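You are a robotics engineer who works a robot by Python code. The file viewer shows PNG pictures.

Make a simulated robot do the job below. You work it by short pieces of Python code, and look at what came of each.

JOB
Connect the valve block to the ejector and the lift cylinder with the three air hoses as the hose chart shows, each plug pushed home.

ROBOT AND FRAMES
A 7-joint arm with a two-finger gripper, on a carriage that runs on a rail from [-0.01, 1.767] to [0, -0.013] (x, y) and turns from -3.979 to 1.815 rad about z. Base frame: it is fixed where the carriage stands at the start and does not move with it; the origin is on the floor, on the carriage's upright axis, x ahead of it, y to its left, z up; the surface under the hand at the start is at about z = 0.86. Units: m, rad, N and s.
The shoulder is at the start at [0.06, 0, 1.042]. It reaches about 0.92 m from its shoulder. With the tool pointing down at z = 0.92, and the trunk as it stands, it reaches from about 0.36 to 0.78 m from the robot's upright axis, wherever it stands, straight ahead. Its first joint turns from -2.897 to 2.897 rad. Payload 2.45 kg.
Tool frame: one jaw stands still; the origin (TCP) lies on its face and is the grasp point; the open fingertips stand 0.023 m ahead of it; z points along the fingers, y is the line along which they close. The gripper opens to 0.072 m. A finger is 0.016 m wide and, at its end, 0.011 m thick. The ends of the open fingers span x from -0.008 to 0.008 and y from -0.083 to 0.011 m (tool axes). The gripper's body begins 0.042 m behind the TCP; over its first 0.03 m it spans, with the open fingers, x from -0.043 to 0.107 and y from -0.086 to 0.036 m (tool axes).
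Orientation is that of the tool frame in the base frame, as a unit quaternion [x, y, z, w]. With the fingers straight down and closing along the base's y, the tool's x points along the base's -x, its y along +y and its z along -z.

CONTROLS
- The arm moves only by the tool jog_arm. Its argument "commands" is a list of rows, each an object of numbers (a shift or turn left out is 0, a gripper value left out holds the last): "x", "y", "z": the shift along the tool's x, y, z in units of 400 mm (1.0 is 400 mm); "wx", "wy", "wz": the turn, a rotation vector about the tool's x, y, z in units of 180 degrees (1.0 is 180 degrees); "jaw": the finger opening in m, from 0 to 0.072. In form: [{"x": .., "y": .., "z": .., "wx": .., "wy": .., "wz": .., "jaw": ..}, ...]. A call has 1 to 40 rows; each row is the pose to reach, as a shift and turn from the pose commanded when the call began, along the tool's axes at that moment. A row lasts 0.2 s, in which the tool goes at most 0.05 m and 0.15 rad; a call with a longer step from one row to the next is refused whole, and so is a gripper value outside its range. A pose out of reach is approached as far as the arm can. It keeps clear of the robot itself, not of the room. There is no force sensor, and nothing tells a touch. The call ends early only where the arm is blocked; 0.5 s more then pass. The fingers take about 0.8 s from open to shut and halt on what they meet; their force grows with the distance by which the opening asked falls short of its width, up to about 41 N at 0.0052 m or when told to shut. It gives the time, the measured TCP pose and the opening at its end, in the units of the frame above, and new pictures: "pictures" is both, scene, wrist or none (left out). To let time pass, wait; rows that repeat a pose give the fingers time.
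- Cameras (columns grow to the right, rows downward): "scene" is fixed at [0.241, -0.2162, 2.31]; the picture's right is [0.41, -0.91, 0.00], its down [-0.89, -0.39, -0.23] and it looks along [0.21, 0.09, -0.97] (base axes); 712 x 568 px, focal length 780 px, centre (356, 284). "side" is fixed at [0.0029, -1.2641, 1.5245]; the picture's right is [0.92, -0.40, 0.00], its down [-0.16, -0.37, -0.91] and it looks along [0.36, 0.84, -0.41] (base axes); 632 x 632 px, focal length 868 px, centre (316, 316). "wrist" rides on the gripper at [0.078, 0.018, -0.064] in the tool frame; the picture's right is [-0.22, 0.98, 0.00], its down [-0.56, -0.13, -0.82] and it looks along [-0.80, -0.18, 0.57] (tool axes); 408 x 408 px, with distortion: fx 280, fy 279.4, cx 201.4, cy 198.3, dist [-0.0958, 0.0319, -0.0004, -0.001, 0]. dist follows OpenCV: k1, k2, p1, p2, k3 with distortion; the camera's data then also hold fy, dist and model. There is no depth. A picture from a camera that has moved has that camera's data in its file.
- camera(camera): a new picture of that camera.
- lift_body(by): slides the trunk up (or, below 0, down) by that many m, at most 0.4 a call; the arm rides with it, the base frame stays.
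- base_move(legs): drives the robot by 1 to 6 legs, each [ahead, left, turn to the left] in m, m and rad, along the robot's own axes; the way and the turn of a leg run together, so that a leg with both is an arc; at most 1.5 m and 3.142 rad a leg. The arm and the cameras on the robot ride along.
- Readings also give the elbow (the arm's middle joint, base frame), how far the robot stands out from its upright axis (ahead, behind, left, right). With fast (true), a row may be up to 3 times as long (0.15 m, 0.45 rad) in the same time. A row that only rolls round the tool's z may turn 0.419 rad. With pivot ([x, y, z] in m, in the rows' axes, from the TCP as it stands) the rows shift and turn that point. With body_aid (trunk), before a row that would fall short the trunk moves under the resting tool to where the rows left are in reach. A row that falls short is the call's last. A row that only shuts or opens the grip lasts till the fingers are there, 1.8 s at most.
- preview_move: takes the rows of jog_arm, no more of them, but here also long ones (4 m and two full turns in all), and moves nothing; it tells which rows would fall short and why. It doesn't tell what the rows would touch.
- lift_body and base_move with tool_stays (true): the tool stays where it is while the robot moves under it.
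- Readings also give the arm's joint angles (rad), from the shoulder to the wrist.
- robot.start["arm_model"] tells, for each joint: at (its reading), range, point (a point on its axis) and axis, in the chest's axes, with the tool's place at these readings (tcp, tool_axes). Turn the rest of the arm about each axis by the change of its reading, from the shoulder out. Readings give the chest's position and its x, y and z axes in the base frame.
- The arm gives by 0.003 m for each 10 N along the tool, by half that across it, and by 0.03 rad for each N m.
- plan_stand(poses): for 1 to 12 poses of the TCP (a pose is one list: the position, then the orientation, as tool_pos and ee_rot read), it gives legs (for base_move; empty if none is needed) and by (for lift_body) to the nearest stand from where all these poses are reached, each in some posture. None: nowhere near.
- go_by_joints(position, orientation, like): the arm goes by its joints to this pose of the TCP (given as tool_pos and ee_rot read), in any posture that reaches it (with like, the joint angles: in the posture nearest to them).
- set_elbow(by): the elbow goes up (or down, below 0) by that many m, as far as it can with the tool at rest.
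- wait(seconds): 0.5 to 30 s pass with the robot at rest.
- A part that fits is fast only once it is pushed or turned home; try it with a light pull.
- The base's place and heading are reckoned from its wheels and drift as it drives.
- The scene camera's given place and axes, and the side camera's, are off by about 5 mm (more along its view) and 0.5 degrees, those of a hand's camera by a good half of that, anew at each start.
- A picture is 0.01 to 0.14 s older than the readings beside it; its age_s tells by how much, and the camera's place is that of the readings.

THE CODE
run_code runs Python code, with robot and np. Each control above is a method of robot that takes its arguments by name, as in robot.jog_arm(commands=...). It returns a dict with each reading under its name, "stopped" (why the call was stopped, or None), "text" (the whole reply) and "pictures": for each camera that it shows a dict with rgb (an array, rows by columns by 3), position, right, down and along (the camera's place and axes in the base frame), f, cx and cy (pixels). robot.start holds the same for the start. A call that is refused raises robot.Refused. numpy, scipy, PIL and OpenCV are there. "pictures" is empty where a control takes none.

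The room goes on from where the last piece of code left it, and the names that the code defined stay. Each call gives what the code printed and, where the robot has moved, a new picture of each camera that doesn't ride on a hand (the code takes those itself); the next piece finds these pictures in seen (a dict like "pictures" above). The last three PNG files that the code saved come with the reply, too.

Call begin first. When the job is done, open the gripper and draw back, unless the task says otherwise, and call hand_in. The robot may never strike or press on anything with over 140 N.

Request:
begin()

```text
The code runs in /workdir/runs/start0.
time: 0.0
tool_pos: [0.4213, -0.1251, 1.1815]
ee_rot: [0.0, 1.0, -0.001, 0.0]
gripper_width: 0.0716
joint angles: [0.178, 0.072, -0.166, 1.869, -0.394, 1.424, -0.756]
elbow: [0.1232, -0.0181, 1.4421]
trunk travel left (down, up): [-0.525, 0.065]
robot x, y, heading: [0.0027, -0.0002, 0.004]
stands out: [0.486, 0.228, 1.978, 0.224]
chest position: [0.0008, -0.0008, 1.0427]
chest axes: [[1.0, 0.0, 0.0], [0.0, 1.0, 0.0], [0.0, 0.0, 1.0]]
at 0 s; pictures: scene, side
```

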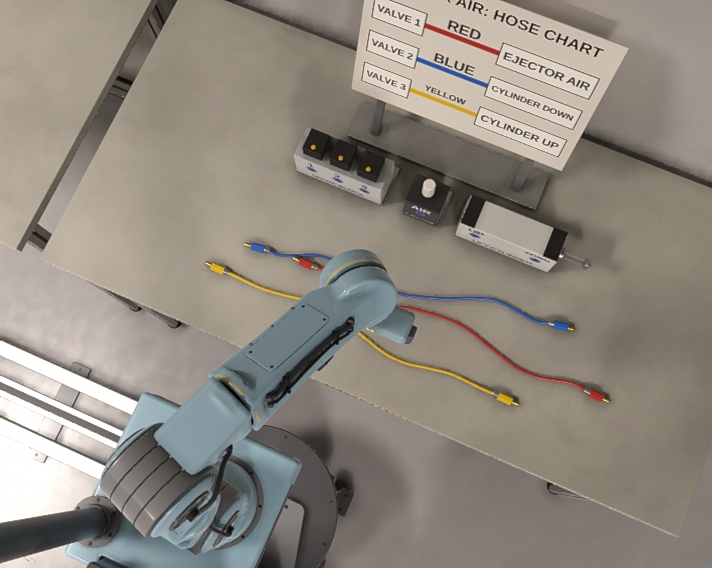

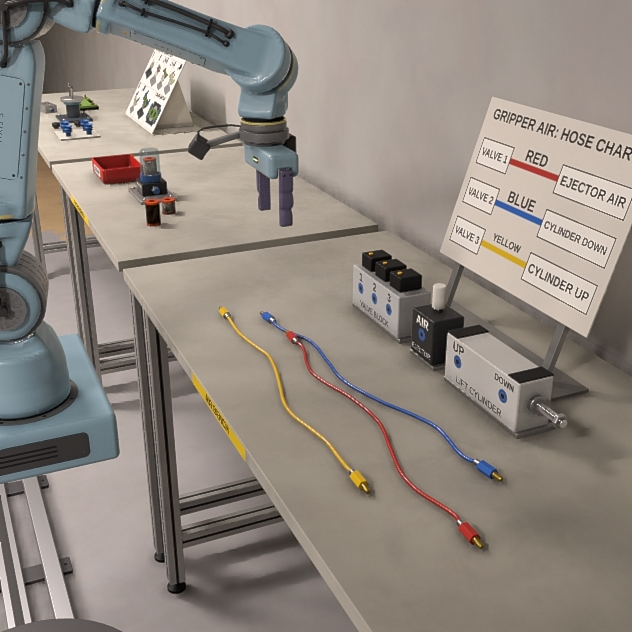

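```python
import json, os
from PIL import Image
s=robot.start
for k,v in s.items():
    if k not in('pictures',): print(k, v)
for k,p in s['pictures'].items():
    print(k,{a:b for a,b in p.items() if a!='rgb'})
r=robot.camera(camera='wrist')
print(r.keys()); print(r['text'])
p=r['pictures']['wrist']
print({a:b for a,b in p.items() if a!='rgb'})
Image.fromarray(p['rgb']).resize((816,816),Image.LANCZOS).save('w.png')
Image.fromarray(s['pictures']['side']['rgb']).crop((316,200,632,516)).resize((1264,1264),Image.LANCZOS).save('a.png')
Image.fromarray(s['pictures']['scene']['rgb']).crop((190,100,630,440)).resize((1320,1020),Image.LANCZOS).save('b.png')
print(os.listdir('.'))
```

```text
stopped None
text time: 0.0
tool_pos: [0.4213, -0.1251, 1.1815]
ee_rot: [0.0, 1.0, -0.001, 0.0]
gripper_width: 0.0716
joint angles: [0.178, 0.072, -0.166, 1.869, -0.394, 1.424, -0.756]
elbow: [0.1232, -0.0181, 1.4421]
trunk travel left (down, up): [-0.525, 0.065]
robot x, y, heading: [0.0027, -0.0002, 0.004]
stands out: [0.486, 0.228, 1.978, 0.224]
chest position: [0.0008, -0.0008, 1.0427]
chest axes: [[1.0, 0.0, 0.0], [0.0, 1.0, 0.0], [0.0, 0.0, 1.0]]
time 0.0
tool_pos [0.4213, -0.1251, 1.1815]
ee_rot [0.0, 1.0, -0.001, 0.0]
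gripper_width 0.0716
joint angles [0.178, 0.072, -0.166, 1.869, -0.394, 1.424, -0.756]
elbow [0.1232, -0.0181, 1.4421]
trunk travel left (down, up) [-0.525, 0.065]
robot x, y, heading [0.0027, -0.0002, 0.004]
stands out [0.486, 0.228, 1.978, 0.224]
chest position [0.0008, -0.0008, 1.0427]
chest axes [[1.0, 0.0, 0.0], [0.0, 1.0, 0.0], [0.0, 0.0, 1.0]]
arm_model {'at': [0.1782, 0.07156, -0.16546, 1.86872, -0.39427, 1.42349, -0.75485], 'range': [[-2.86234, 2.86234], [-1.46608, 2.05949], [-2.56563, 2.56563], [0.03491, 2.56563], [-2.86234, 2.86234], [-2.86234, 2.86234], [-3.00197, 3.00197]], 'point': [[0.06, 0.0, -0.1684], [0.06, 0.0, 0.0], [0.0686, -0.0015, 0.1214], [0.1245, -0.018, 0.4021], [0.2286, -0.0552, 0.4005], [0.4219, -0.1253, 0.3211], [0.4219, -0.1253, 0.2511]], 'axis': [[0.0, 0.0, -1.0], [0.1772, 0.9842, 0.0], [0.0704, -0.0127, 0.9974], [0.3365, 0.9416, -0.0118], [0.8771, -0.3179, -0.3601], [0.5936, 0.6307, -0.4999], [0.0002, 0.0003, -1.0]], 'slides': [False, False, False, False, False, False, False], 'tcp': [0.4219, -0.1252, 0.1395], 'tool_axes': [[-1.0, 0.0002, -0.0002], [0.0003, 1.0, 0.0003], [0.0002, 0.0003, -1.0]]}
scene {'position': array([ 0.241 , -0.2162,  2.31  ]), 'right': array([ 0.4052, -0.9142,  0.    ]), 'down': array([-0.8904, -0.3946, -0.2268]), 'along': array([ 0.2073,  0.0919, -0.9739]), 'f': 780.3, 'cx': 356.0, 'cy': 284.0, 'age_s': 0.034}
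wrist {'position': array([ 0.3438, -0.1088,  1.2471]), 'right': array([2.179e-01, 9.760e-01, 2.000e-04]), 'down': array([ 0.5598, -0.1252,  0.8192]), 'along': array([ 0.7995, -0.1783, -0.5736]), 'f': 280.0, 'cx': 201.4, 'cy': 198.3, 'fy': 279.4, 'dist': array([-0.0958,  0.0319, -0.0004, -0.001 ,  0.    ]), 'model': 'radial', 'age_s': 0.045}
side {'position': array([ 0.0029, -1.2641,  1.5245]), 'right': array([ 0.9185, -0.3954,  0.    ]), 'down': array([-0.1605, -0.3729, -0.9139]), 'along': array([ 0.3614,  0.8394, -0.406 ]), 'f': 868.2, 'cx': 316.0, 'cy': 316.0, 'age_s': 0.053}
dict_keys(['stopped', 'text', 'taken', 'pictures'])
taken
{'position': array([ 0.3438, -0.1088,  1.2471]), 'right': array([2.179e-01, 9.760e-01, 2.000e-04]), 'down': array([ 0.5598, -0.1252,  0.8192]), 'along': array([ 0.7995, -0.1783, -0.5736]), 'f': 280.0, 'cx': 201.4, 'cy': 198.3, 'fy': 279.4, 'dist': array([-0.0958,  0.0319, -0.0004, -0.001 ,  0.    ]), 'model': 'radial', 'age_s': 0.045}
['now.json', '.link', '.new', 'a.png', '.mark', 'w.png', '.shown', 'printed.txt', 'pics', 'b.png']
at 0 s; pictures: w.png, a.png, b.png
```

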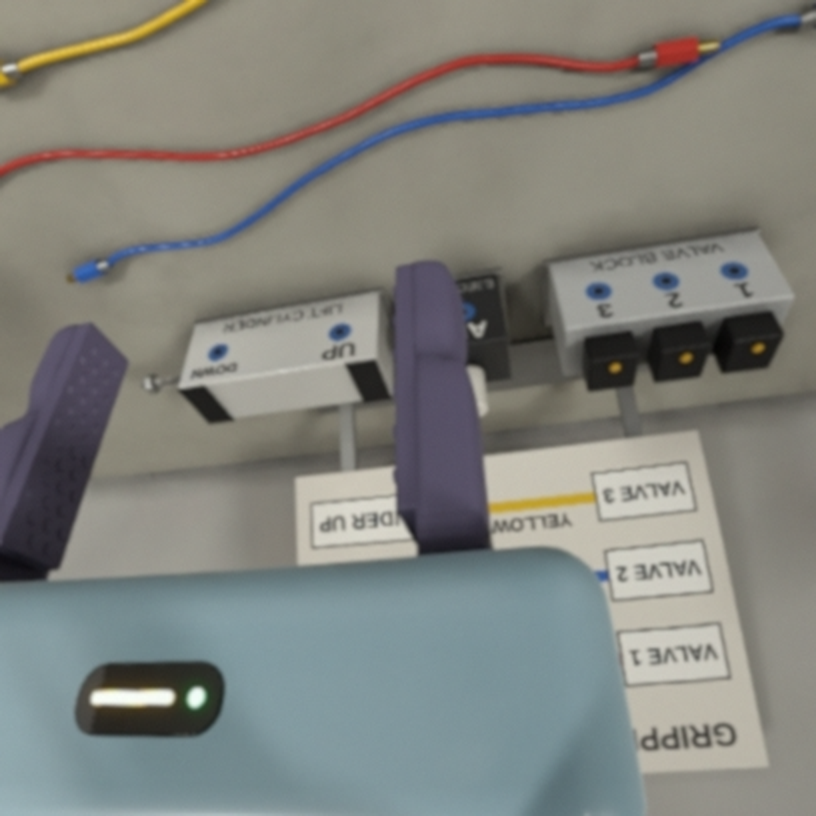

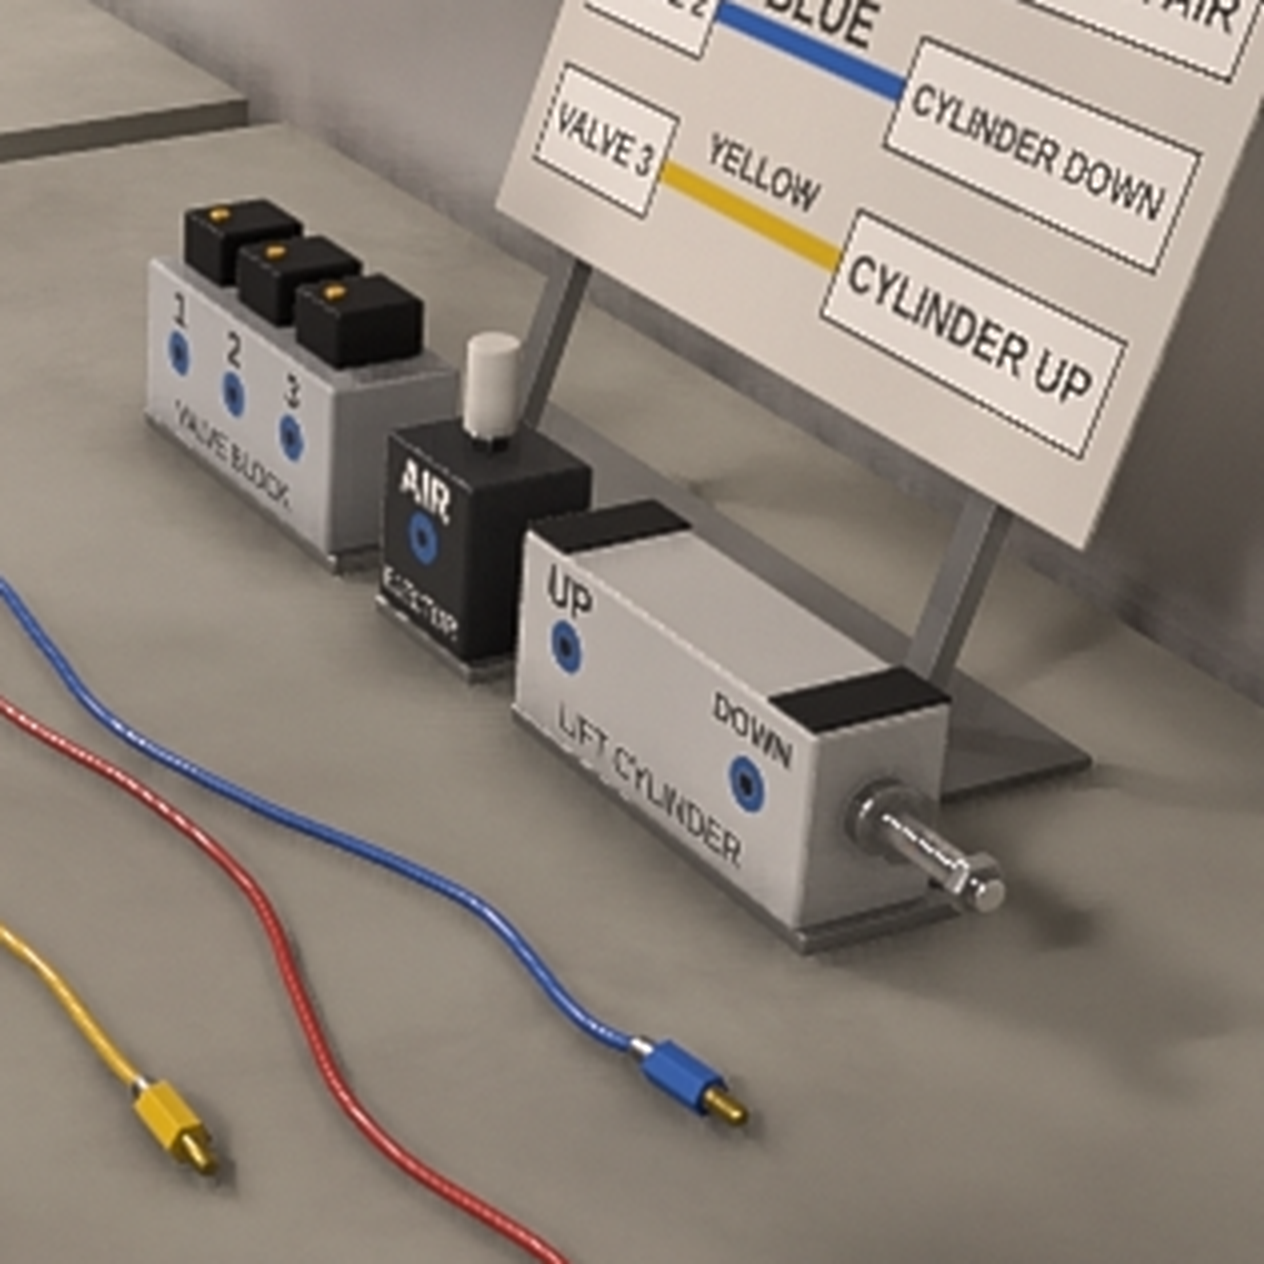

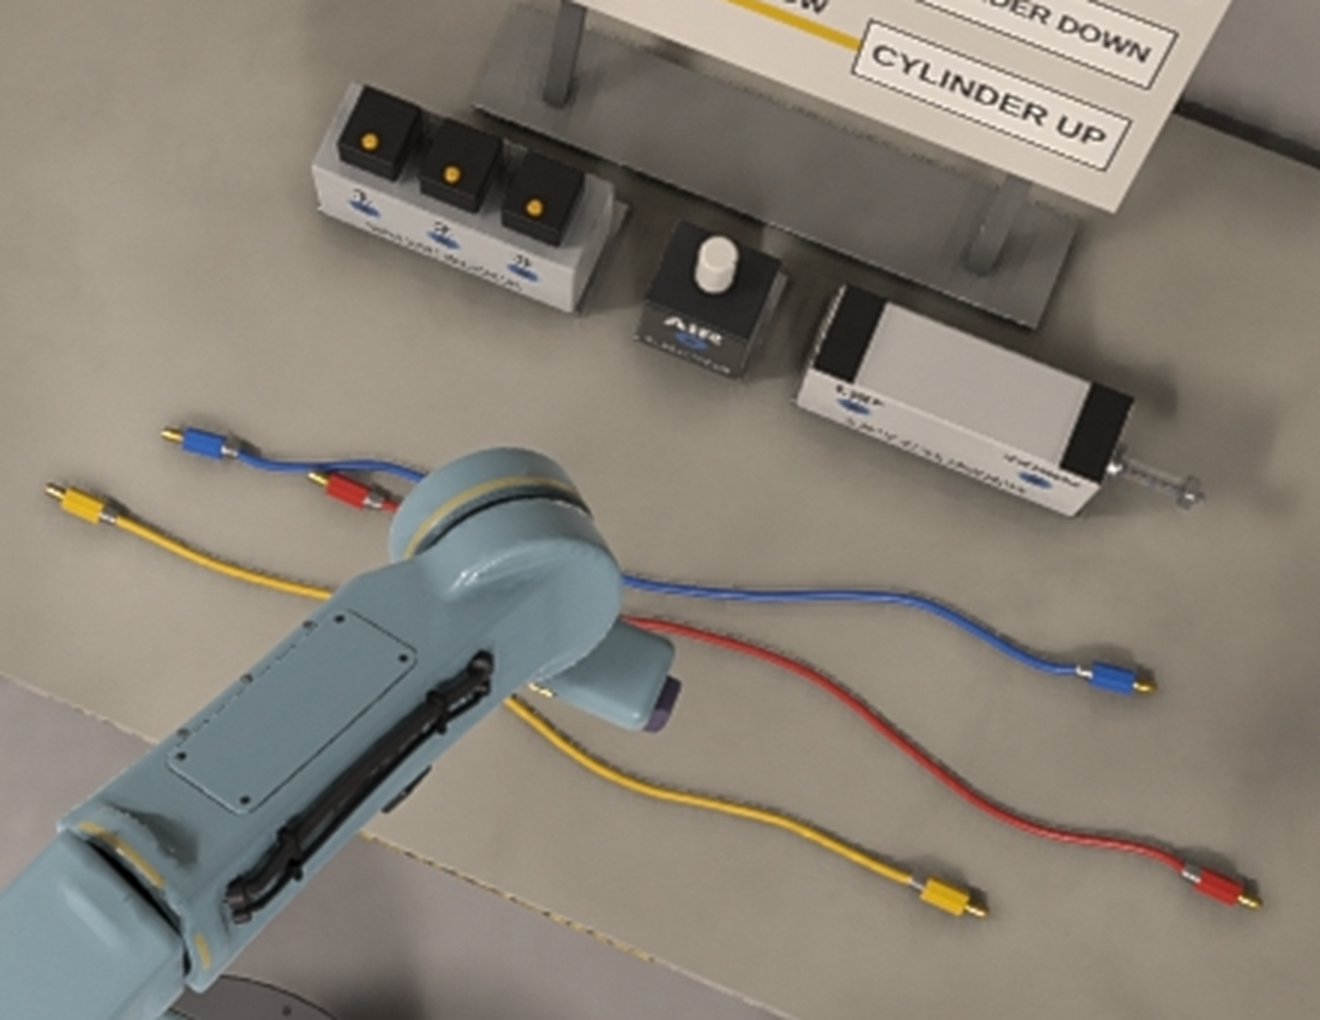

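```python
import cv2, time
from scipy.spatial.transform import Rotation as Rot
np.set_printoptions(precision=4,suppress=True,linewidth=150)
def Rcam(p): return np.array([p['right'],p['down'],p['along']]).T
def ray(p,uv):
    u,v=uv
    if 'dist' in p and p['dist'] is not None:
        K=np.array([[p['f'],0,p['cx']],[0,p.get('fy',p['f']),p['cy']],[0,0,1.]])
        n=cv2.undistortPointsIter(np.array([[[u,v]]],float),K,np.array(p['dist'],float),None,None,(3,50,1e-9))[0,0]
    else: n=[(u-p['cx'])/p['f'],(v-p['cy'])/p['f']]
    d=Rcam(p)@np.array([n[0],n[1],1.]); return np.array(p['position']),d/np.linalg.norm(d)
def proj(p,X):
    X=np.atleast_2d(X); c=(X-p['position'])@Rcam(p)
    x=c[:,0]/c[:,2];y=c[:,1]/c[:,2]
    if 'dist' in p and p['dist'] is not None:
        k1,k2,p1,p2,k3=p['dist']; r2=x*x+y*y; f=1+k1*r2+k2*r2**2+k3*r2**3
        x,y=x*f+2*p1*x*y+p2*(r2+2*x*x), y*f+p1*(r2+2*y*y)+2*p2*x*y
    return np.c_[p['f']*x+p['cx'],p.get('fy',p['f'])*y+p['cy']].squeeze()
def tri(obs):
    A=np.zeros((3,3));b=np.zeros(3);rs=[ray(p,uv) for p,uv in obs]
    for o,d in rs:
        M=np.eye(3)-np.outer(d,d);A+=M;b+=M@o
    X=np.linalg.solve(A,b)
    return X,np.array([np.linalg.norm(np.cross(X-o,d)) for o,d in rs])
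def onz(p,uv,z):
    o,d=ray(p,uv); return o+d*(z-o[2])/d[2]
S0=s['pictures']['scene'];D0=s['pictures']['side'];W0=p
sc=lambda u,v:(190+u/3-0.5,100+v/3-0.5); sd=lambda u,v:(316+u/4-0.5,200+v/4-0.5); w2=lambda u,v:(u/2-.5,v/2-.5)
pts={'V1':(sc(364,208),sd(179,352),w2(734,271)),'V2':(sc(443,240),sd(233,394),w2(666,281)),'V3':(sc(522,272),sd(291,438),w2(599,291)),
'AIR':(sc(691,341),sd(422,538),w2(466,312)),'UP':(sc(854,407),sd(566,646),w2(340,332)),'DOWN':(sc(1036,480),sd(747,784),w2(218,352)),
'blueR':(sc(1112,678),sd(680,1075),w2(88,271))}
for k,(a,b,c) in pts.items():
    print(k,tri([(S0,a),(D0,b)]),tri([(S0,a),(D0,b),(W0,c)]))
for k,a in dict(bL=(203,443),rL=(346,490),yL=(82,505),bR=(1112,678),rR=(1218,885),yR=(944,897)).items(): print(k,onz(S0,sc(*a),0.868))
print('valve top corner',tri([(S0,sc(574,280)),(D0,sd(332,390))]))
print('valve bottom corner',tri([(S0,sc(577,312)),(D0,sd(335,570))]))
print('button3',tri([(S0,sc(535,207)),(D0,sd(335,291))]))
print('silencer',tri([(S0,sc(718,250)),(D0,sd(493,342))]))
print('cyl top corner',tri([(S0,sc(1100,486)),(D0,sd(812,735))]))
print('chart BL',tri([(S0,(352,89)),(D0,sd(496,207))]))
print('chart BR',tri([(S0,sc(1116,212)),(D0,sd(1085,548))]))
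```

```text
V1 (array([0.6935, 0.0901, 0.9133]), array([0.0159, 0.0159])) (array([0.6934, 0.0887, 0.9134]), array([0.0156, 0.0163, 0.0018]))
V2 (array([0.6945, 0.0358, 0.9127]), array([0.0159, 0.0159])) (array([0.6942, 0.0345, 0.913 ]), array([0.0156, 0.0161, 0.0015]))
V3 (array([ 0.6957, -0.0183,  0.9122]), array([0.0155, 0.0155])) (array([ 0.6953, -0.0197,  0.9126]), array([0.0154, 0.0157, 0.0015]))
AIR (array([ 0.697 , -0.133 ,  0.9124]), array([0.0154, 0.0154])) (array([ 0.697 , -0.1329,  0.9123]), array([0.0154, 0.0154, 0.0001]))
UP (array([ 0.6989, -0.242 ,  0.9124]), array([0.0149, 0.0149])) (array([ 0.6976, -0.2439,  0.9137]), array([0.0151, 0.0149, 0.002 ]))
DOWN (array([ 0.7012, -0.3617,  0.9119]), array([0.0149, 0.0149])) (array([ 0.6991, -0.3639,  0.9138]), array([0.0154, 0.0146, 0.0027]))
blueR (array([ 0.6155, -0.4556,  0.8672]), array([0.0155, 0.0155])) (array([ 0.6125, -0.4583,  0.8707]), array([0.0164, 0.015 , 0.0036]))
bL [0.5374 0.1226 0.868 ]
rL [0.5463 0.026  0.868 ]
yL [0.4694 0.1753 0.868 ]
bR [ 0.63   -0.4623  0.868 ]
rR [ 0.5357 -0.5668  0.868 ]
yR [ 0.4609 -0.4161  0.868 ]
valve top corner (array([ 0.693 , -0.0551,  0.9495]), array([0.0138, 0.0138]))
valve bottom corner (array([ 0.7012, -0.0549,  0.8623]), array([0.0162, 0.0162]))
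button3 (array([ 0.7146, -0.018 ,  0.9793]), array([0.0152, 0.0152]))
silencer (array([ 0.7277, -0.1299,  0.9949]), array([0.0156, 0.0156]))
cyl top corner (array([ 0.7017, -0.3942,  0.9481]), array([0.0143, 0.0143]))
chart BL (array([0.8512, 0.0742, 0.9692]), array([0.0149, 0.0149]))
chart BR (array([ 0.8611, -0.3396,  0.9675]), array([0.0136, 0.0136]))
at 0 s; pictures: none, as the robot has not moved
```

```python
import pickle
R0=np.diag([-1.,1,-1])
def ori(yaw=0,tilt=0,roll=0):
    # yaw (deg) of plug direction from +x; tilt: fingers lean toward plug direction; roll about plug direction
    return Rot.from_euler('z',yaw,degrees=True).as_matrix()@Rot.from_euler('x',roll,degrees=True).as_matrix()@Rot.from_euler('y',-tilt,degrees=True).as_matrix()@R0
st={'p':np.array(s['tool_pos']),'R':Rot.from_quat(s['ee_rot']).as_matrix(),'last':s}
cmd={'p':st['p'].copy(),'R':st['R'].copy()}
def upd(r):
    if 'tool_pos' in r:
        st['p']=np.array(r['tool_pos']);st['R']=Rot.from_quat(r['ee_rot']).as_matrix();st['last']=r
def rows_to(wps,step=0.04,astep=0.12,jaw=None):
    rows=[];pa,Ra=cmd['p'],cmd['R']
    for pb,Rb in wps:
        pb=np.array(pb,float);rv=Rot.from_matrix(Ra.T@Rb).as_rotvec()
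        n=max(1,int(np.ceil(max(np.linalg.norm(pb-pa)/step,np.linalg.norm(rv)/astep))))
        for i in range(1,n+1):
            t=i/n;pp=pa+(pb-pa)*t;RR=Ra@Rot.from_rotvec(rv*t).as_matrix()
            rows.append((pp,RR))
        pa,Ra=pb,Rb
    return rows
def enc(rows,jaw=None):
    out=[]
    for pp,RR in rows:
        d=cmd['R'].T@(pp-cmd['p'])/0.4;w=Rot.from_matrix(cmd['R'].T@RR).as_rotvec()/np.pi
        o=dict(x=float(d[0]),y=float(d[1]),z=float(d[2]),wx=float(w[0]),wy=float(w[1]),wz=float(w[2]))
        if jaw is not None:o['jaw']=float(jaw)
        out.append(o)
    return out
def err(): return st['p']-cmd['p'],np.degrees(Rot.from_matrix(st['R']@cmd['R'].T).as_rotvec())
def path(wps,step=0.04,astep=0.12,jaw=None,quiet=False,**kw):
    rows=rows_to(wps,step,astep)
    while rows:
        ch,rows=rows[:40],rows[40:]
        r=robot.jog_arm(commands=enc(ch,jaw),**kw);upd(r)
        cmd['p'],cmd['R']=ch[-1][0].copy(),ch[-1][1].copy()
        if r['stopped']:
            print('STOPPED',r['text']);cmd['p'],cmd['R']=st['p'].copy(),st['R'].copy();raise RuntimeError('stopped')
    e=err()
    if not quiet: print('t',r['time'],'p',st['p'],'err mm',(e[0]*1e3).round(1),'deg',e[1].round(2),'w',r['gripper_width'])
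    return r
def move(p,R=None,**kw): return path([(p,cmd['R'] if R is None else R)],**kw)
def grip(w):
    r=robot.jog_arm(commands=[{'jaw':float(w)}]);upd(r);print('w',r['gripper_width'],'err',(err()[0]*1e3).round(1),err()[1].round(2),r['stopped']);return r
def prev(wps):
    r=robot.preview_move(commands=enc([(np.array(p,float),R) for p,R in wps]));print(r['text'])
views=[]
def snap(name=None,scale=2):
    p=robot.camera(camera='wrist')['pictures']['wrist'];p=dict(p);p['tp']=st['p'].copy();p['tR']=st['R'].copy();p['w']=st['last']['gripper_width']
    views.append(p)
    if name: Image.fromarray(p['rgb']).resize((408*scale,408*scale),Image.BICUBIC).save(name)
    return p
print(ori(0,25))
prev([((0.6,-0.13,1.0),ori(0,25)),((0.68,0.09,0.93),ori(0,25)),((0.68,-0.36,0.93),ori(0,25))])
prev([((0.5,-0.3,1.0),ori(-90,25)),((0.536,-0.567,0.885),ori(-90,25))])
prev([((0.5,0,1.0),ori(90,25)),((0.47,0.175,0.885),ori(90,25))])
print(st['R'].T@(p['position']-st['p']), st['R'].T@Rcam(p))
```

```text
[[-0.9063  0.      0.4226]
 [ 0.      1.      0.    ]
 [-0.4226  0.     -0.9063]]
every row is in reach
every row is in reach
every row is in reach
[ 0.0775  0.0162 -0.0656] [[-0.2179 -0.5598 -0.7995]
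 [ 0.976  -0.1268 -0.1772]
 [-0.0022 -0.8189  0.574 ]]
at 0 s; pictures: scene, side
```

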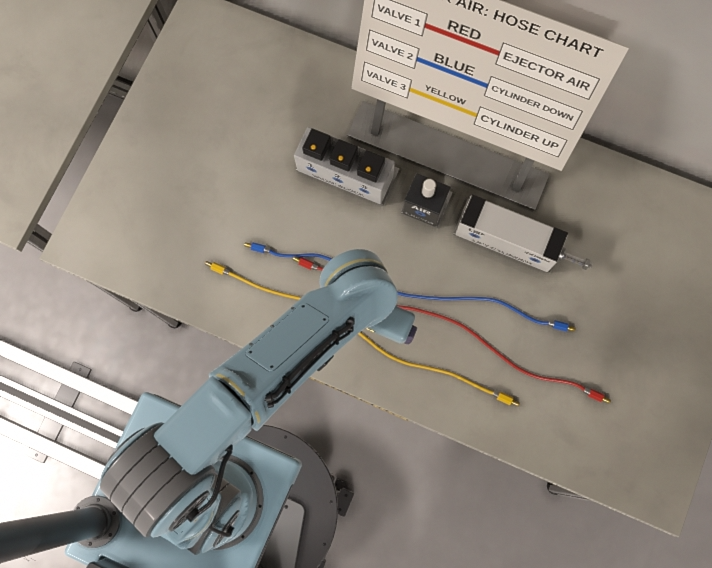

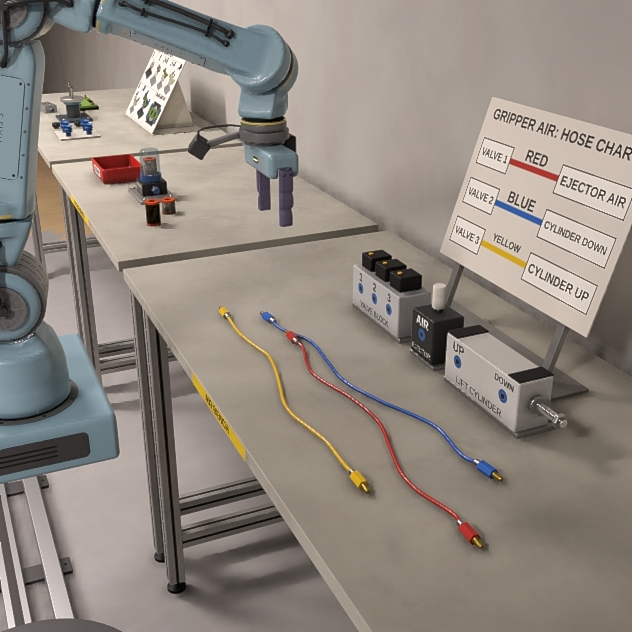

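```python
def rel(p): 
    return p['tR'].T@(p['position']-p['tp']), np.degrees(Rot.from_matrix(p['tR'].T@Rcam(p)).as_rotvec())
move((0.55,-0.13,1.02),ori(0,20));p=snap('w1.png');print(rel(p))
move((0.60,0.03,0.96),ori(0,22));p=snap('w2.png');print(rel(p))
print(st['last']['text'])
```

```text
t 1.9 p [ 0.5499 -0.1312  1.0193] err mm [-0.1 -1.2 -0.7] deg [0.23 0.19 0.04] w 0.0716
(array([ 0.0775,  0.017 , -0.0658]), array([-39.3265, -48.8238,  93.671 ]))
t 3.3 p [0.5995 0.0303 0.9604] err mm [-0.5  0.3  0.4] deg [ 0.25 -0.01 -0.07] w 0.0716
(array([ 0.0776,  0.0143, -0.0659]), array([-39.0711, -48.6735,  93.6491]))
time: 3.3
tool_pos: [0.5995, 0.0303, 0.9604]
ee_rot: [0.001, 0.982, 0.002, 0.191]
gripper_width: 0.0716
joint angles: [-0.187, 0.567, -0.169, 1.939, 0.194, 0.311, -0.265]
elbow: [0.3069, 0.0401, 1.3595]
joints allow a turn about the tool's z of: [4.363, -3.84]
trunk travel left (down, up): [-0.525, 0.065]
robot x, y, heading: [0.0027, -0.0002, 0.004]
stands out: [0.622, 0.228, 1.978, 0.224]
chest position: [0.0007, -0.001, 1.0427]
chest axes: [[1.0, -0.0001, 0.0001], [0.0001, 1.0, 0.0002], [-0.0001, -0.0002, 1.0]]
at 3 s; pictures: scene, side, w1.png, w2.png
```

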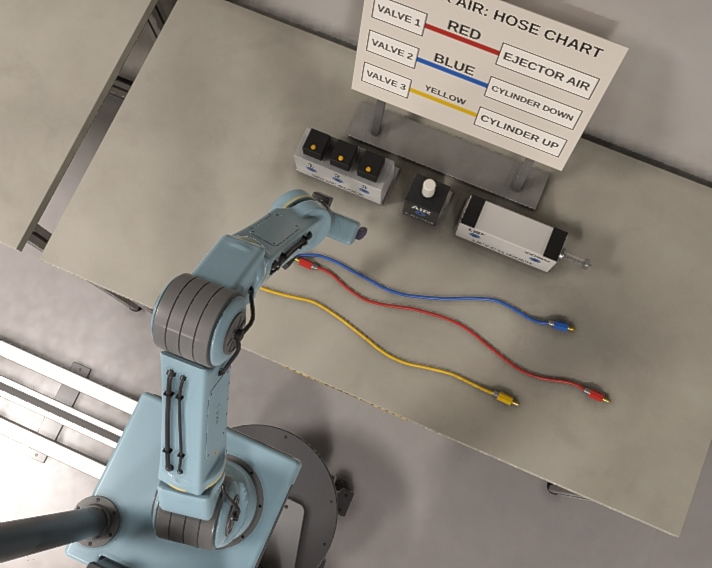

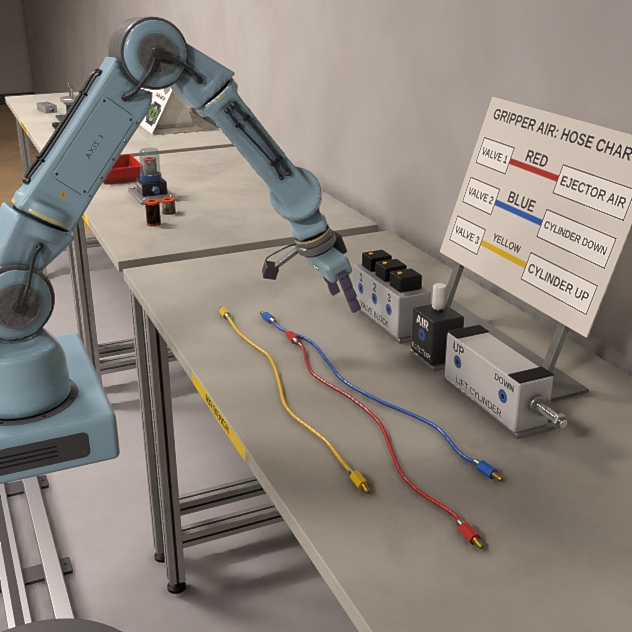

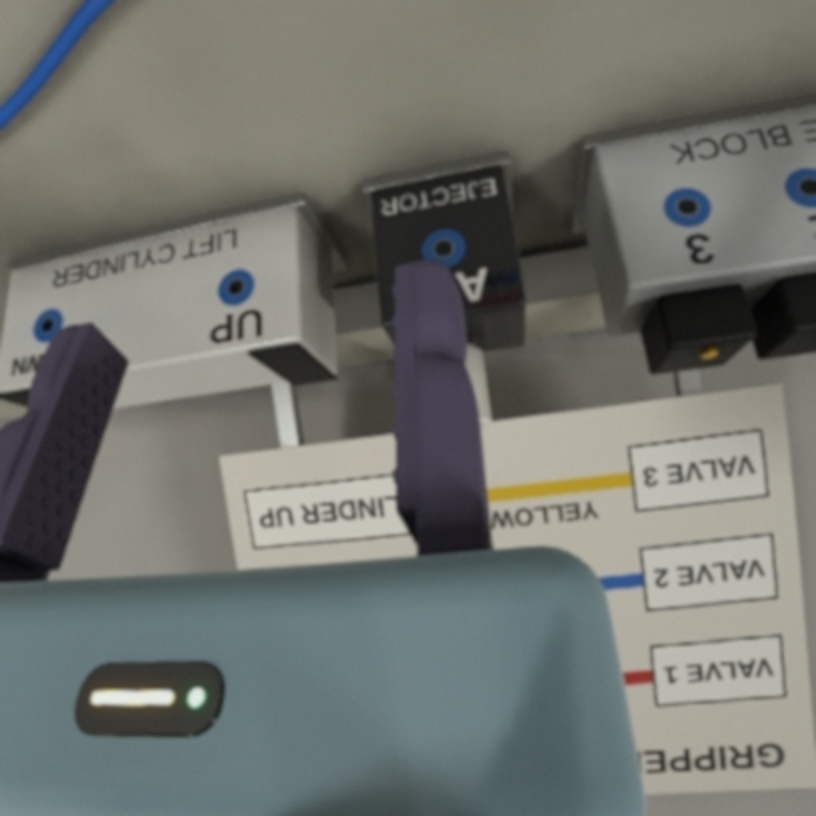

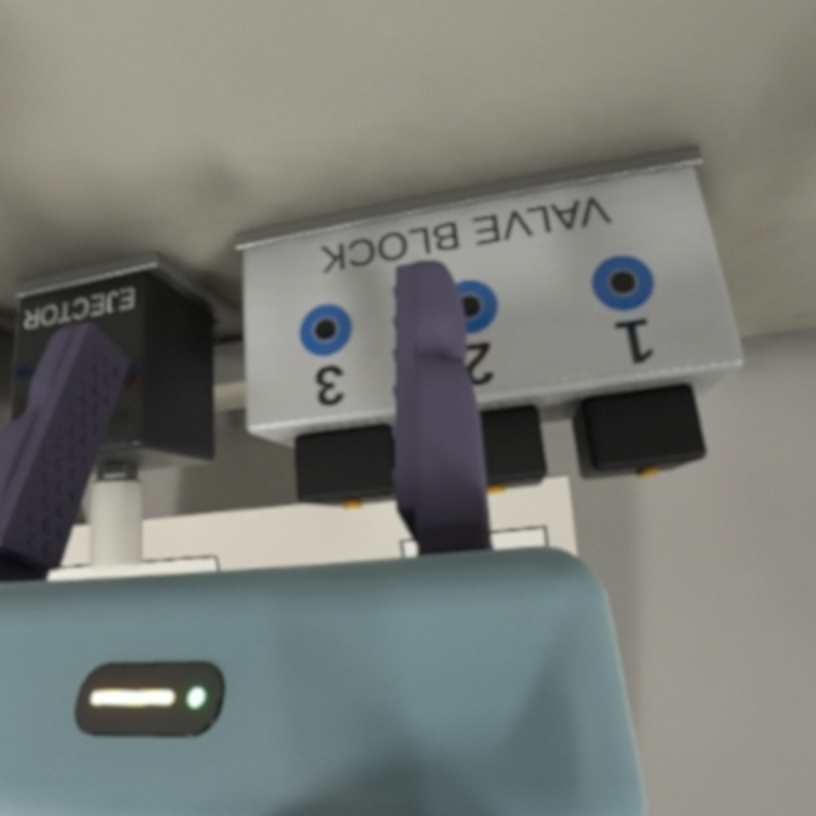

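```python
_snap=snap
def snap(name=None,scale=2):
    p=_snap(name,scale);p['cp']=cmd['p'].copy();p['cR']=cmd['R'].copy();p['q']=st['last']['joint angles'];return p
cal=[((0.62,0.06,0.99),ori(0,22)),((0.61,0.0,0.99),ori(30,15)),((0.61,0.11,0.98),ori(-25,15)),((0.60,0.03,1.03),ori(0,0)),
((0.61,0.02,0.99),ori(0,15,25)),((0.61,0.0,0.99),ori(0,15,-25)),((0.62,-0.10,0.97),ori(0,22)),((0.60,-0.06,0.99),ori(-35,15)),((0.60,-0.17,0.99),ori(30,15)),
((0.62,-0.21,0.97),ori(0,22)),((0.61,-0.27,1.0),ori(0,10,20)),((0.62,-0.33,0.97),ori(0,22)),((0.60,-0.24,0.99),ori(-30,15)),((0.60,-0.34,0.99),ori(25,15))]
i0=len(views)
for P,R in cal:
    move(P,R); robot.wait(seconds=0.5); upd(robot.wait(seconds=0.5)); p=snap(); print('   ',rel(p), (p['cR'].T@(p['position']-p['cp'])))
def sheet(ims,n=4,name='sheet.png'):
    h,w=ims[0].shape[:2];m=(len(ims)+n-1)//n;o=np.zeros((h*m,w*n,3),np.uint8)
    for i,im in enumerate(ims):o[i//n*h:i//n*h+h,i%n*w:i%n*w+w]=im
    Image.fromarray(o).save(name)
sheet([v['rgb'] for v in views[i0:]])
```

```text
t 4.2 p [0.6202 0.0598 0.9907] err mm [ 0.2 -0.2  0.7] deg [0.34 0.1  0.07] w 0.0716
    (array([ 0.0773,  0.0164, -0.0642]), array([-39.1481, -48.7691,  93.6636])) [ 0.0779  0.0166 -0.065 ]
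t 6.6 p [ 0.6098 -0.0001  0.9901] err mm [-0.2 -0.1  0.1] deg [ 0.08 -0.22  0.06] w 0.0716
    (array([ 0.0783,  0.018 , -0.0655]), array([-39.096 , -48.6535,  93.7024])) [ 0.0787  0.0182 -0.0653]
t 9.6 p [0.6104 0.1108 0.9804] err mm [0.4 0.8 0.4] deg [ 0.33 -0.25  0.01] w 0.0716
    (array([ 0.0771,  0.0174, -0.0644]), array([-39.0928, -48.91  ,  93.7027])) [ 0.0771  0.0177 -0.0651]
t 12.0 p [0.5997 0.0313 1.0297] err mm [-0.3  1.3 -0.3] deg [ 0.11 -0.34 -0.11] w 0.0716
    (array([ 0.0772,  0.0158, -0.0639]), array([-38.9483, -48.7647,  93.6484])) [ 0.0776  0.0171 -0.0631]
t 14.4 p [0.6098 0.0208 0.9901] err mm [-0.2  0.8  0.1] deg [ 0.19 -0.17 -0.1 ] w 0.0716
    (array([ 0.0783,  0.0178, -0.0651]), array([-39.0372, -48.8391,  93.6591])) [ 0.0785  0.0173 -0.0654]
t 17.4 p [ 0.6125 -0.0009  0.9901] err mm [ 2.5 -0.9  0.1] deg [ 0.17 -0.15  0.14] w 0.0716
    (array([ 0.0784,  0.0166, -0.0675]), array([-39.1521, -48.7773,  93.7086])) [ 0.0762  0.0159 -0.0661]
t 19.7 p [ 0.621  -0.1008  0.9695] err mm [ 1.  -0.8 -0.5] deg [0.09 0.21 0.13] w 0.0716
    (array([ 0.0781,  0.0185, -0.0656]), array([-39.0104, -48.8233,  93.7381])) [ 0.077   0.0178 -0.0651]
t 22.4 p [ 0.601  -0.0597  0.9903] err mm [1.  0.3 0.3] deg [ 0.22 -0.26 -0.18] w 0.0716
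    (array([ 0.0783,  0.0157, -0.0644]), array([-39.0363, -48.8242,  93.6401])) [ 0.0778  0.0168 -0.0643]
t 25.8 p [ 0.6004 -0.1702  0.9914] err mm [ 0.4 -0.2  1.4] deg [-0.07 -0.12  0.02] w 0.0716
    (array([ 0.0778,  0.0182, -0.0646]), array([-39.0151, -48.7316,  93.7262])) [ 0.0776  0.018  -0.0656]
t 28.2 p [ 0.6201 -0.2107  0.9697] err mm [ 0.1 -0.7 -0.3] deg [0.22 0.1  0.04] w 0.0716
    (array([ 0.0788,  0.0163, -0.0662]), array([-39.1409, -48.927 ,  93.6544])) [ 0.0786  0.0157 -0.0664]
t 30.5 p [ 0.6097 -0.2704  1.0009] err mm [-0.3 -0.4  0.9] deg [ 0.24  0.11 -0.06] w 0.0716
    (array([ 0.0789,  0.016 , -0.0644]), array([-39.2217, -48.8376,  93.6495])) [ 0.079   0.016  -0.0656]
t 32.8 p [ 0.6206 -0.3289  0.9695] err mm [ 0.6  1.1 -0.5] deg [0.11 0.21 0.02] w 0.0716
    (array([ 0.0784,  0.0158, -0.0656]), array([-39.1238, -48.8471,  93.7878])) [ 0.0779  0.0165 -0.0654]
t 35.2 p [ 0.6016 -0.2415  0.9891] err mm [ 1.6 -1.5 -0.9] deg [ 0.15  0.21 -0.03] w 0.0716
    (array([ 0.0786,  0.017 , -0.0663]), array([-39.0771, -48.6217,  93.5965])) [ 0.0778  0.0175 -0.0662]
t 38.2 p [ 0.6003 -0.3381  0.99  ] err mm [0.3 1.9 0. ] deg [-0.21  0.12  0.25] w 0.0716
    (array([ 0.0798,  0.0165, -0.0668]), array([-39.1994, -48.6646,  93.5675])) [ 0.0786  0.0182 -0.0664]
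at 39 s; pictures: scene, side, sheet.png
```

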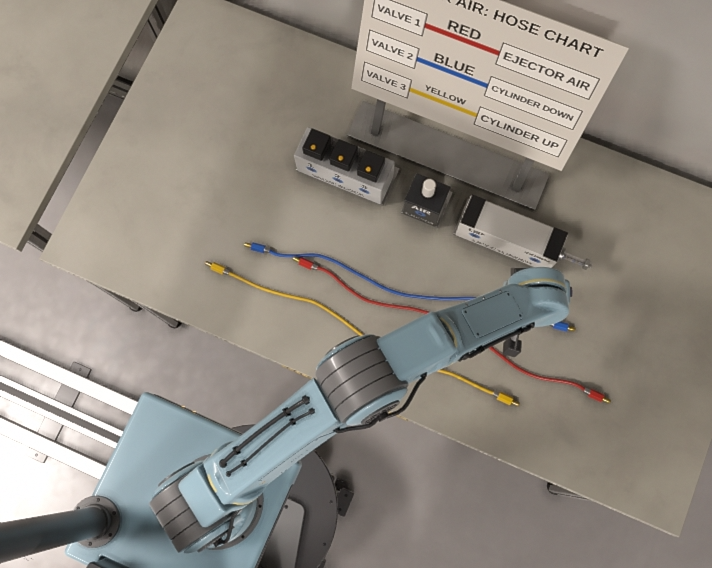

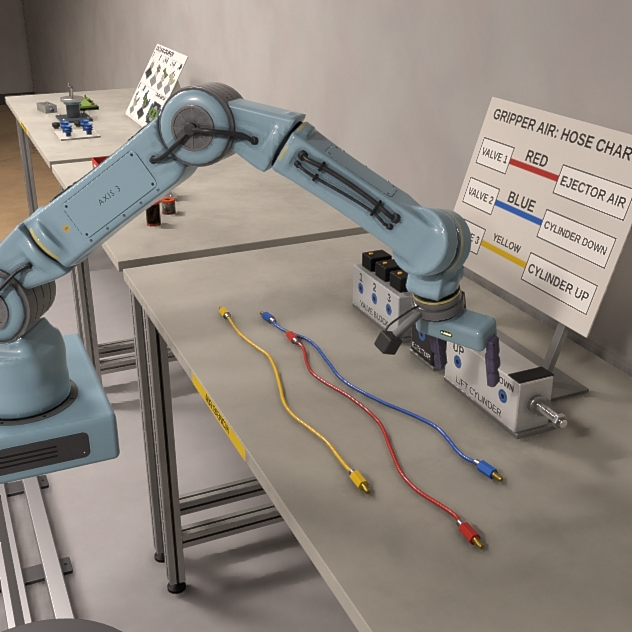

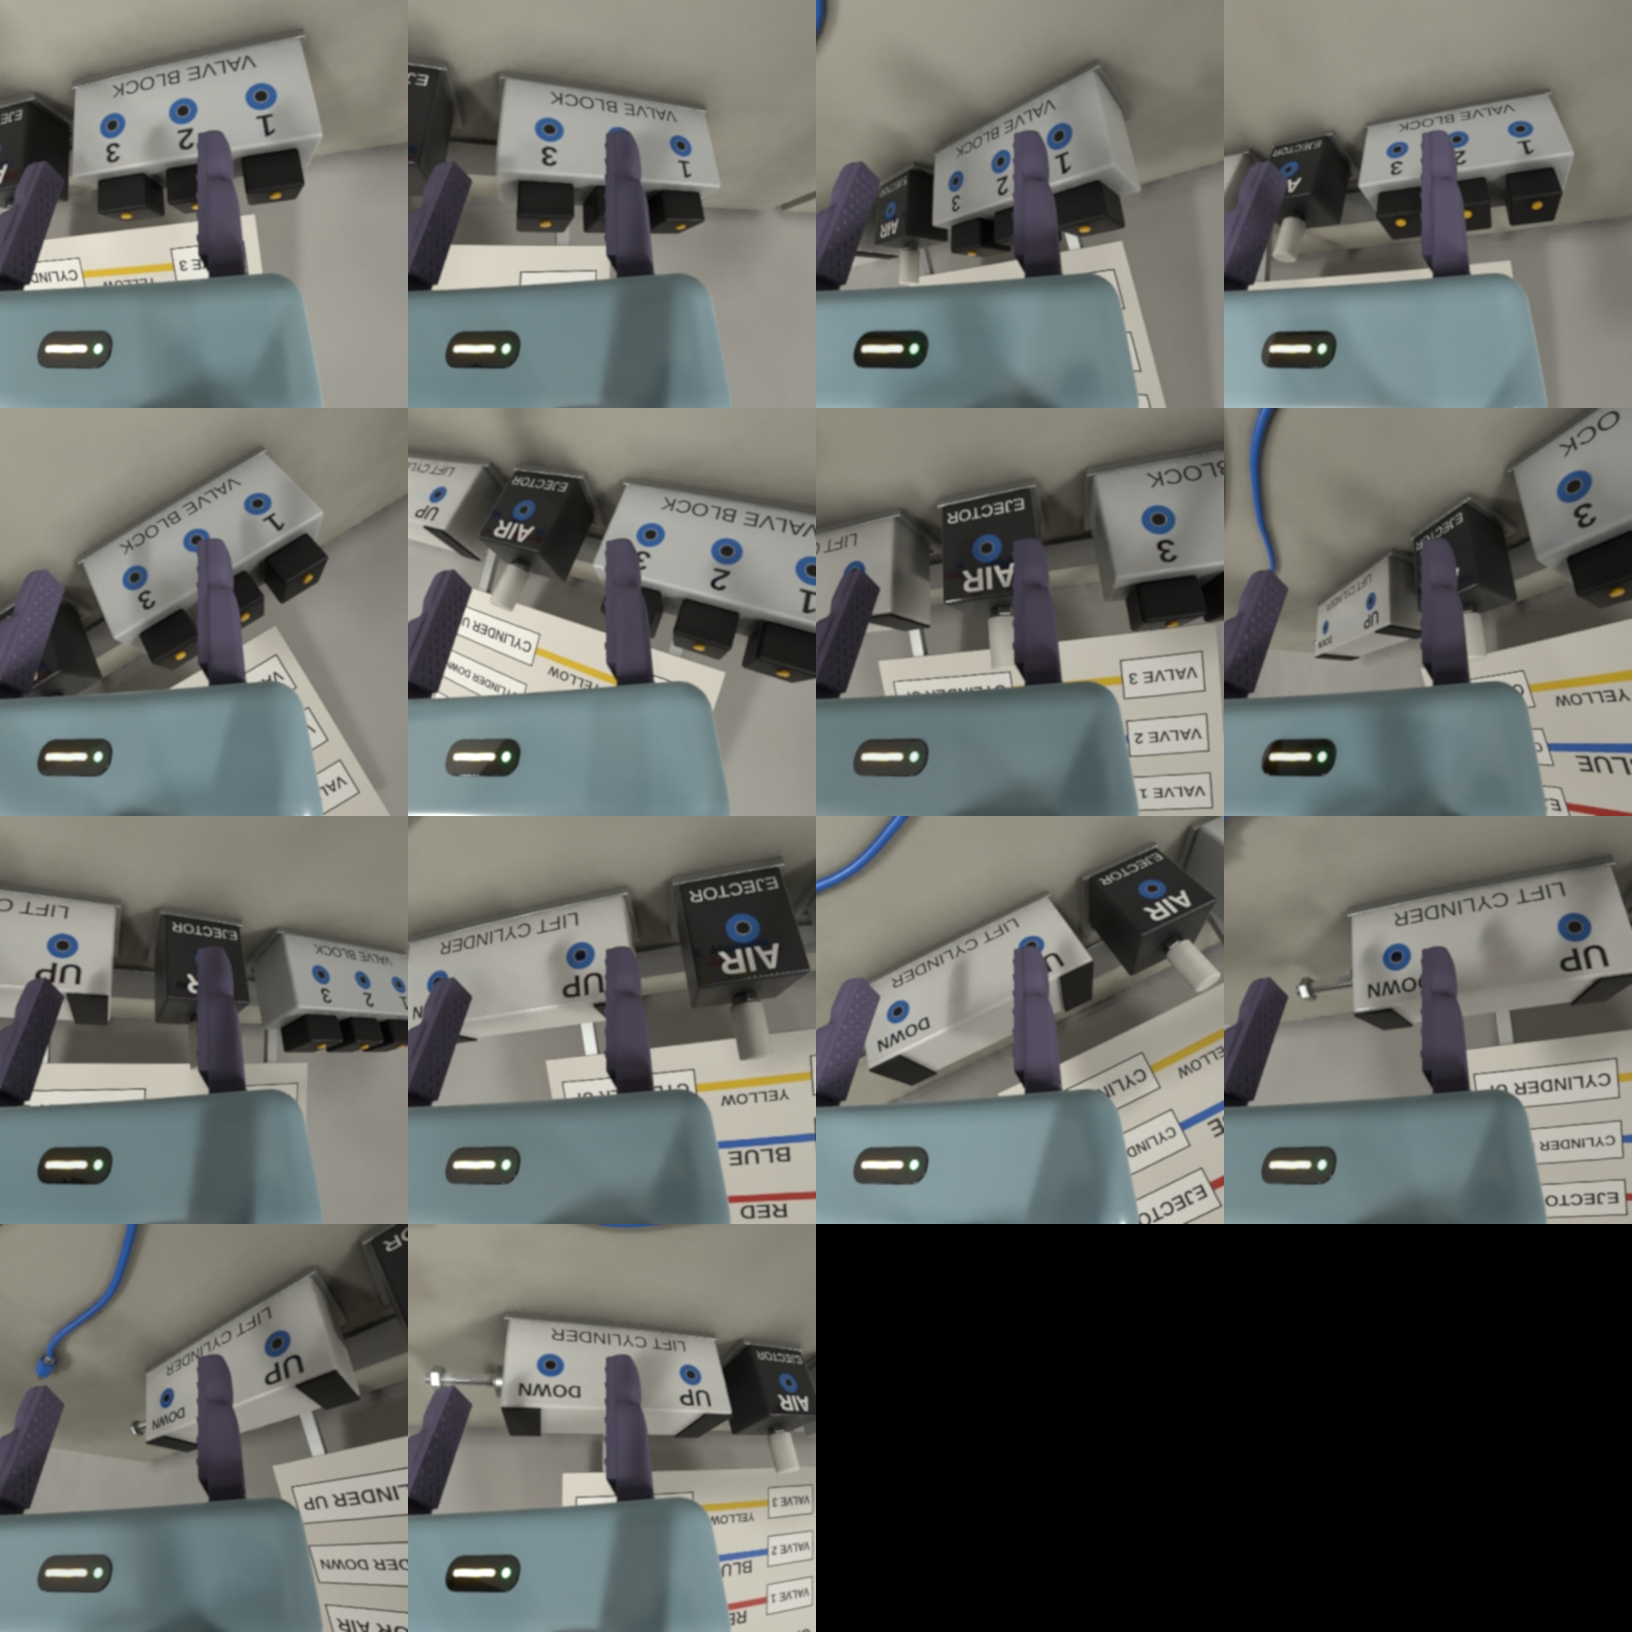

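```python
from scipy import ndimage as ndi
from scipy.optimize import least_squares
P0={k:tri([(S0,a),(D0,b),(W0,c)])[0] for k,(a,b,c) in pts.items() if k!='blueR'}
def rect(p,X,ex,ey,half=0.02,res=0.0002):
    g=np.arange(-half,half+1e-9,res);A,B=np.meshgrid(g,g)
    W=X+A[...,None]*np.array(ex)+B[...,None]*np.array(ey)
    uv=proj(p,W.reshape(-1,3)).reshape(len(g),len(g),2).astype(np.float32)
    return cv2.remap(p['rgb'],uv[...,0],uv[...,1],cv2.INTER_CUBIC),g
def ring(p,X):
    uv=proj(p,X)
    if not(12<uv[0]<396 and 12<uv[1]<270):return None
    im,g=rect(p,X,(0,-1,0),(0,0,-1),0.026)
    f=im.astype(float);b=f[...,2]-f[...,0];b=ndi.gaussian_filter(b,2)
    th=np.percentile(b,96)*0.5
    if th<20:return None
    m=b>th;l,n=ndi.label(m)
    if n==0:return None
    k=np.argmax(ndi.sum(m,l,range(1,n+1)))+1;m=l==k;mf=ndi.binary_fill_holes(m)
    c=max(cv2.findContours(mf.astype(np.uint8),cv2.RETR_EXTERNAL,cv2.CHAIN_APPROX_NONE)[0],key=len)[:,0].astype(float)
    if len(c)<50:return None
    (cx,cy),(a1,a2),an=cv2.fitEllipse(c.astype(np.float32))
    ca,sa=np.cos(np.radians(an)),np.sin(np.radians(an));d=c-[cx,cy]
    rr=np.hypot((d[:,0]*ca+d[:,1]*sa)/(a1/2),(-d[:,0]*sa+d[:,1]*ca)/(a2/2))
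    hole=(mf&~m).sum()
    Y=X+np.array([0,-(g[0]+cx*0.0002),-(g[0]+cy*0.0002)])
    return dict(uv=proj(p,Y),q=rr.std(),a=(a1*.2,a2*.2),hole=2*np.sqrt(hole/np.pi)*.2,im=im)
obs=[]
for i,v in enumerate(views):
    for k,X in P0.items():
        o=ring(v,X)
        if o is None:continue
        ok=o['q']<0.02 and o['a'][1]/o['a'][0]<1.12 and o['hole']>4
        print(i,k,o['uv'].round(1),round(o['q'],3),np.round(o['a'],1),round(o['hole'],1),ok)
        if ok:obs.append((i,k,o['uv']))
print(len(obs))
```

```text
0 V3 [343.1 103.1] 0.006 [20.2 20.5] 8.9 True
0 AIR [221.6 123.2] 0.057 [20.1 22.5] 9.1 False
0 UP [117.5 143.3] 0.009 [20.1 20.4] 7.9 True
0 DOWN [ 23.5 162.4] 0.018 [20.6 21. ] 5.1 True
1 V1 [310.9 140.9] 0.008 [20.4 20.5] 9.8 True
1 V2 [237.4 152. ] 0.281 [15.1 20.6] 0.0 False
1 V3 [162.2 164.5] 0.008 [20.4 20.5] 9.5 True
2 V1 [260.5  95.9] 0.005 [20.1 20.4] 9.8 True
2 V2 [182.6 110.6] 0.006 [20.2 20.3] 9.6 True
2 V3 [112. 125.] 0.006 [20.4 20.5] 9.5 True
3 V1 [272.5 145.3] 0.006 [20.2 20.5] 8.8 True
3 V3 [141. 129.] 0.005 [20.2 20.5] 9.6 True
4 V1 [242.6 135.8] 0.006 [20.4 20.6] 9.5 True
4 V2 [184.4 161. ] 0.006 [20.6 20.8] 8.9 True
4 V3 [139.3 180.9] 0.007 [20.6 21.2] 8.2 True
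4 AIR [ 74.  210.4] 0.031 [23.  24.4] 6.6 False
5 V1 [295.9 128.6] 0.006 [20.4 20.5] 8.8 True
5 V2 [234.2 138.4] 0.277 [16.8 21. ] 0.0 False
5 V3 [172.8 149.4] 0.007 [20.6 20.7] 8.3 True
5 AIR [ 64.9 168.7] 0.042 [19.9 23.8] 7.5 False
6 V1 [257.2  95.2] 0.006 [20.3 20.5] 9.4 True
6 V2 [195.  131.1] 0.259 [18.  20.4] 0.0 False
6 V3 [134.2 169.2] 0.007 [20.5 20.7] 9.6 True
7 V2 [318.3 142.5] 0.006 [20.1 20.4] 9.6 True
7 V3 [242.1 126.3] 0.006 [20.2 20.4] 9.5 True
7 AIR [115.4 101.7] 0.013 [21.6 22.2] 9.2 True
7 UP [29.4 86.3] 0.013 [20.1 20.9] 7.0 True
8 V3 [341.8 111.1] 0.006 [20.3 20.3] 9.9 True
8 AIR [170.7 139.7] 0.013 [21.2 22. ] 9.9 True
9 V3 [349.   77.9] 0.006 [20.8 21. ] 10.2 True
9 UP [146.5 193. ] 0.012 [21.1 21.5] 5.6 True
10 V2 [362.3 163.6] 0.008 [20.4 20.7] 7.1 True
10 V3 [320.4 158.1] 0.006 [20.4 20.6] 7.9 True
10 UP [ 62.2 129.2] 0.007 [20.2 20.4] 9.8 True
11 AIR [334.2 111.8] 0.01 [21.2 21.9] 10.1 True
11 UP [172.1 138.8] 0.006 [20.3 20.5] 9.5 True
11 DOWN [ 27.8 163.5] 0.294 [15.2 21. ] 0.0 False
12 AIR [335.6  72.5] 0.006 [21.5 22. ] 9.3 True
12 UP [215.5 127.3] 0.279 [16.  20.7] 0.0 False
12 DOWN [ 81.6 195.2] 0.006 [20.5 20.6] 9.2 True
13 UP [349.8 110.6] 0.007 [20.1 20.6] 10.1 True
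13 DOWN [172.3 140.3] 0.007 [20.3 20.4] 9.4 True
14 UP [276.6 119.2] 0.006 [20.4 20.9] 9.9 True
14 DOWN [166.4 173.7] 0.012 [20.7 20.9] 7.6 True
15 AIR [379.9 158.3] 0.006 [21.7 22.5] 8.2 True
15 UP [282.1 150.3] 0.006 [20.3 20.4] 8.8 True
15 DOWN [142.1 140.7] 0.006 [20.3 20.3] 9.5 True
39
at 39 s; pictures: none, as the robot has not moved
```

```python
names=list(P0)
vv=[v for v in views if 'cp' in v]
tc0=np.mean([v['tR'].T@(v['position']-v['tp']) for v in vv],0)
Rc0=Rot.from_matrix([v['tR'].T@Rcam(v) for v in vv]).mean().as_matrix()
print(tc0,Rc0)
def toolpose(v,mode):
    if mode=='meas':return v['tp'],v['tR']
    if mode=='cmd':return v['cp'],v['cR']
    if mode=='cam':
        R=Rcam(v)@Rc0.T;R=Rot.from_matrix(R).as_matrix();return v['position']-R@tc0,R
    if mode=='avg':
        a=[toolpose(v,m) for m in('meas','cam')];return np.mean([x[0] for x in a],0),Rot.from_matrix([x[1] for x in a]).mean().as_matrix()
def mkcam(v,tp,tR,x):
    c=dict(v);R=tR@Rc0@Rot.from_rotvec(x[3:6]).as_matrix();c['position']=tp+tR@(tc0+x[:3]);c['right'],c['down'],c['along']=R.T;return c
ob=[o for o in obs if 'cp' in views[o[0]]]
for mode in('meas','cmd','cam','avg'):
    def res(x):
        r=[]
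        for i,k,uv in ob:
            c=mkcam(views[i],*toolpose(views[i],mode),x);j=names.index(k);r+=list(proj(c,x[6+3*j:9+3*j])-uv)
        return np.array(r)
    x0=np.r_[np.zeros(6),np.concatenate([P0[k] for k in names])]
    f=least_squares(res,x0,x_scale=0.001)
    print(mode,'rms',np.sqrt(np.mean(f.fun**2)),'dt',f.x[:3]*1e3,'dR',np.degrees(f.x[3:6]));print(f.x[6:].reshape(-1,3))
```

```text
[ 0.0782  0.0169 -0.0653] [[-0.2178 -0.5596 -0.7996]
 [ 0.976  -0.1248 -0.1785]
 [ 0.0001 -0.8193  0.5733]]
meas rms 0.5287911636624147 dt [ 4.5885  3.0184 -0.4256] dR [0.4824 0.1369 0.1365]
[[ 0.6901  0.096   0.9107]
 [ 0.691   0.0404  0.9105]
 [ 0.6912 -0.0146  0.9108]
 [ 0.6913 -0.1295  0.911 ]
 [ 0.6914 -0.239   0.9114]
 [ 0.6908 -0.3577  0.9124]]
cmd rms 0.5067904650086391 dt [ 7.0092  0.8243 -0.8908] dR [0.1196 0.728  0.3466]
[[ 0.6878  0.0952  0.9119]
 [ 0.6875  0.0405  0.9121]
 [ 0.6888 -0.0146  0.9119]
 [ 0.6896 -0.13    0.9122]
 [ 0.6907 -0.2395  0.9118]
 [ 0.692  -0.3597  0.912 ]]
cam rms 0.6451584070698088 dt [ 6.6525  3.4426 -1.3592] dR [0.3369 0.1508 0.2712]
[[ 0.6888  0.0966  0.9113]
 [ 0.6897  0.0415  0.9115]
 [ 0.689  -0.0137  0.9117]
 [ 0.69   -0.1288  0.9118]
 [ 0.6901 -0.2387  0.9118]
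 [ 0.691  -0.3588  0.9116]]
avg rms 0.4155132362012328 dt [ 5.6238  3.2305 -0.8704] dR [0.4058 0.1445 0.2046]
[[ 0.6894  0.0963  0.911 ]
 [ 0.6904  0.0409  0.911 ]
 [ 0.6901 -0.0141  0.9113]
 [ 0.6906 -0.1292  0.9114]
 [ 0.6908 -0.2389  0.9116]
 [ 0.6909 -0.3583  0.912 ]]
at 39 s; pictures: none, as the robot has not moved
```

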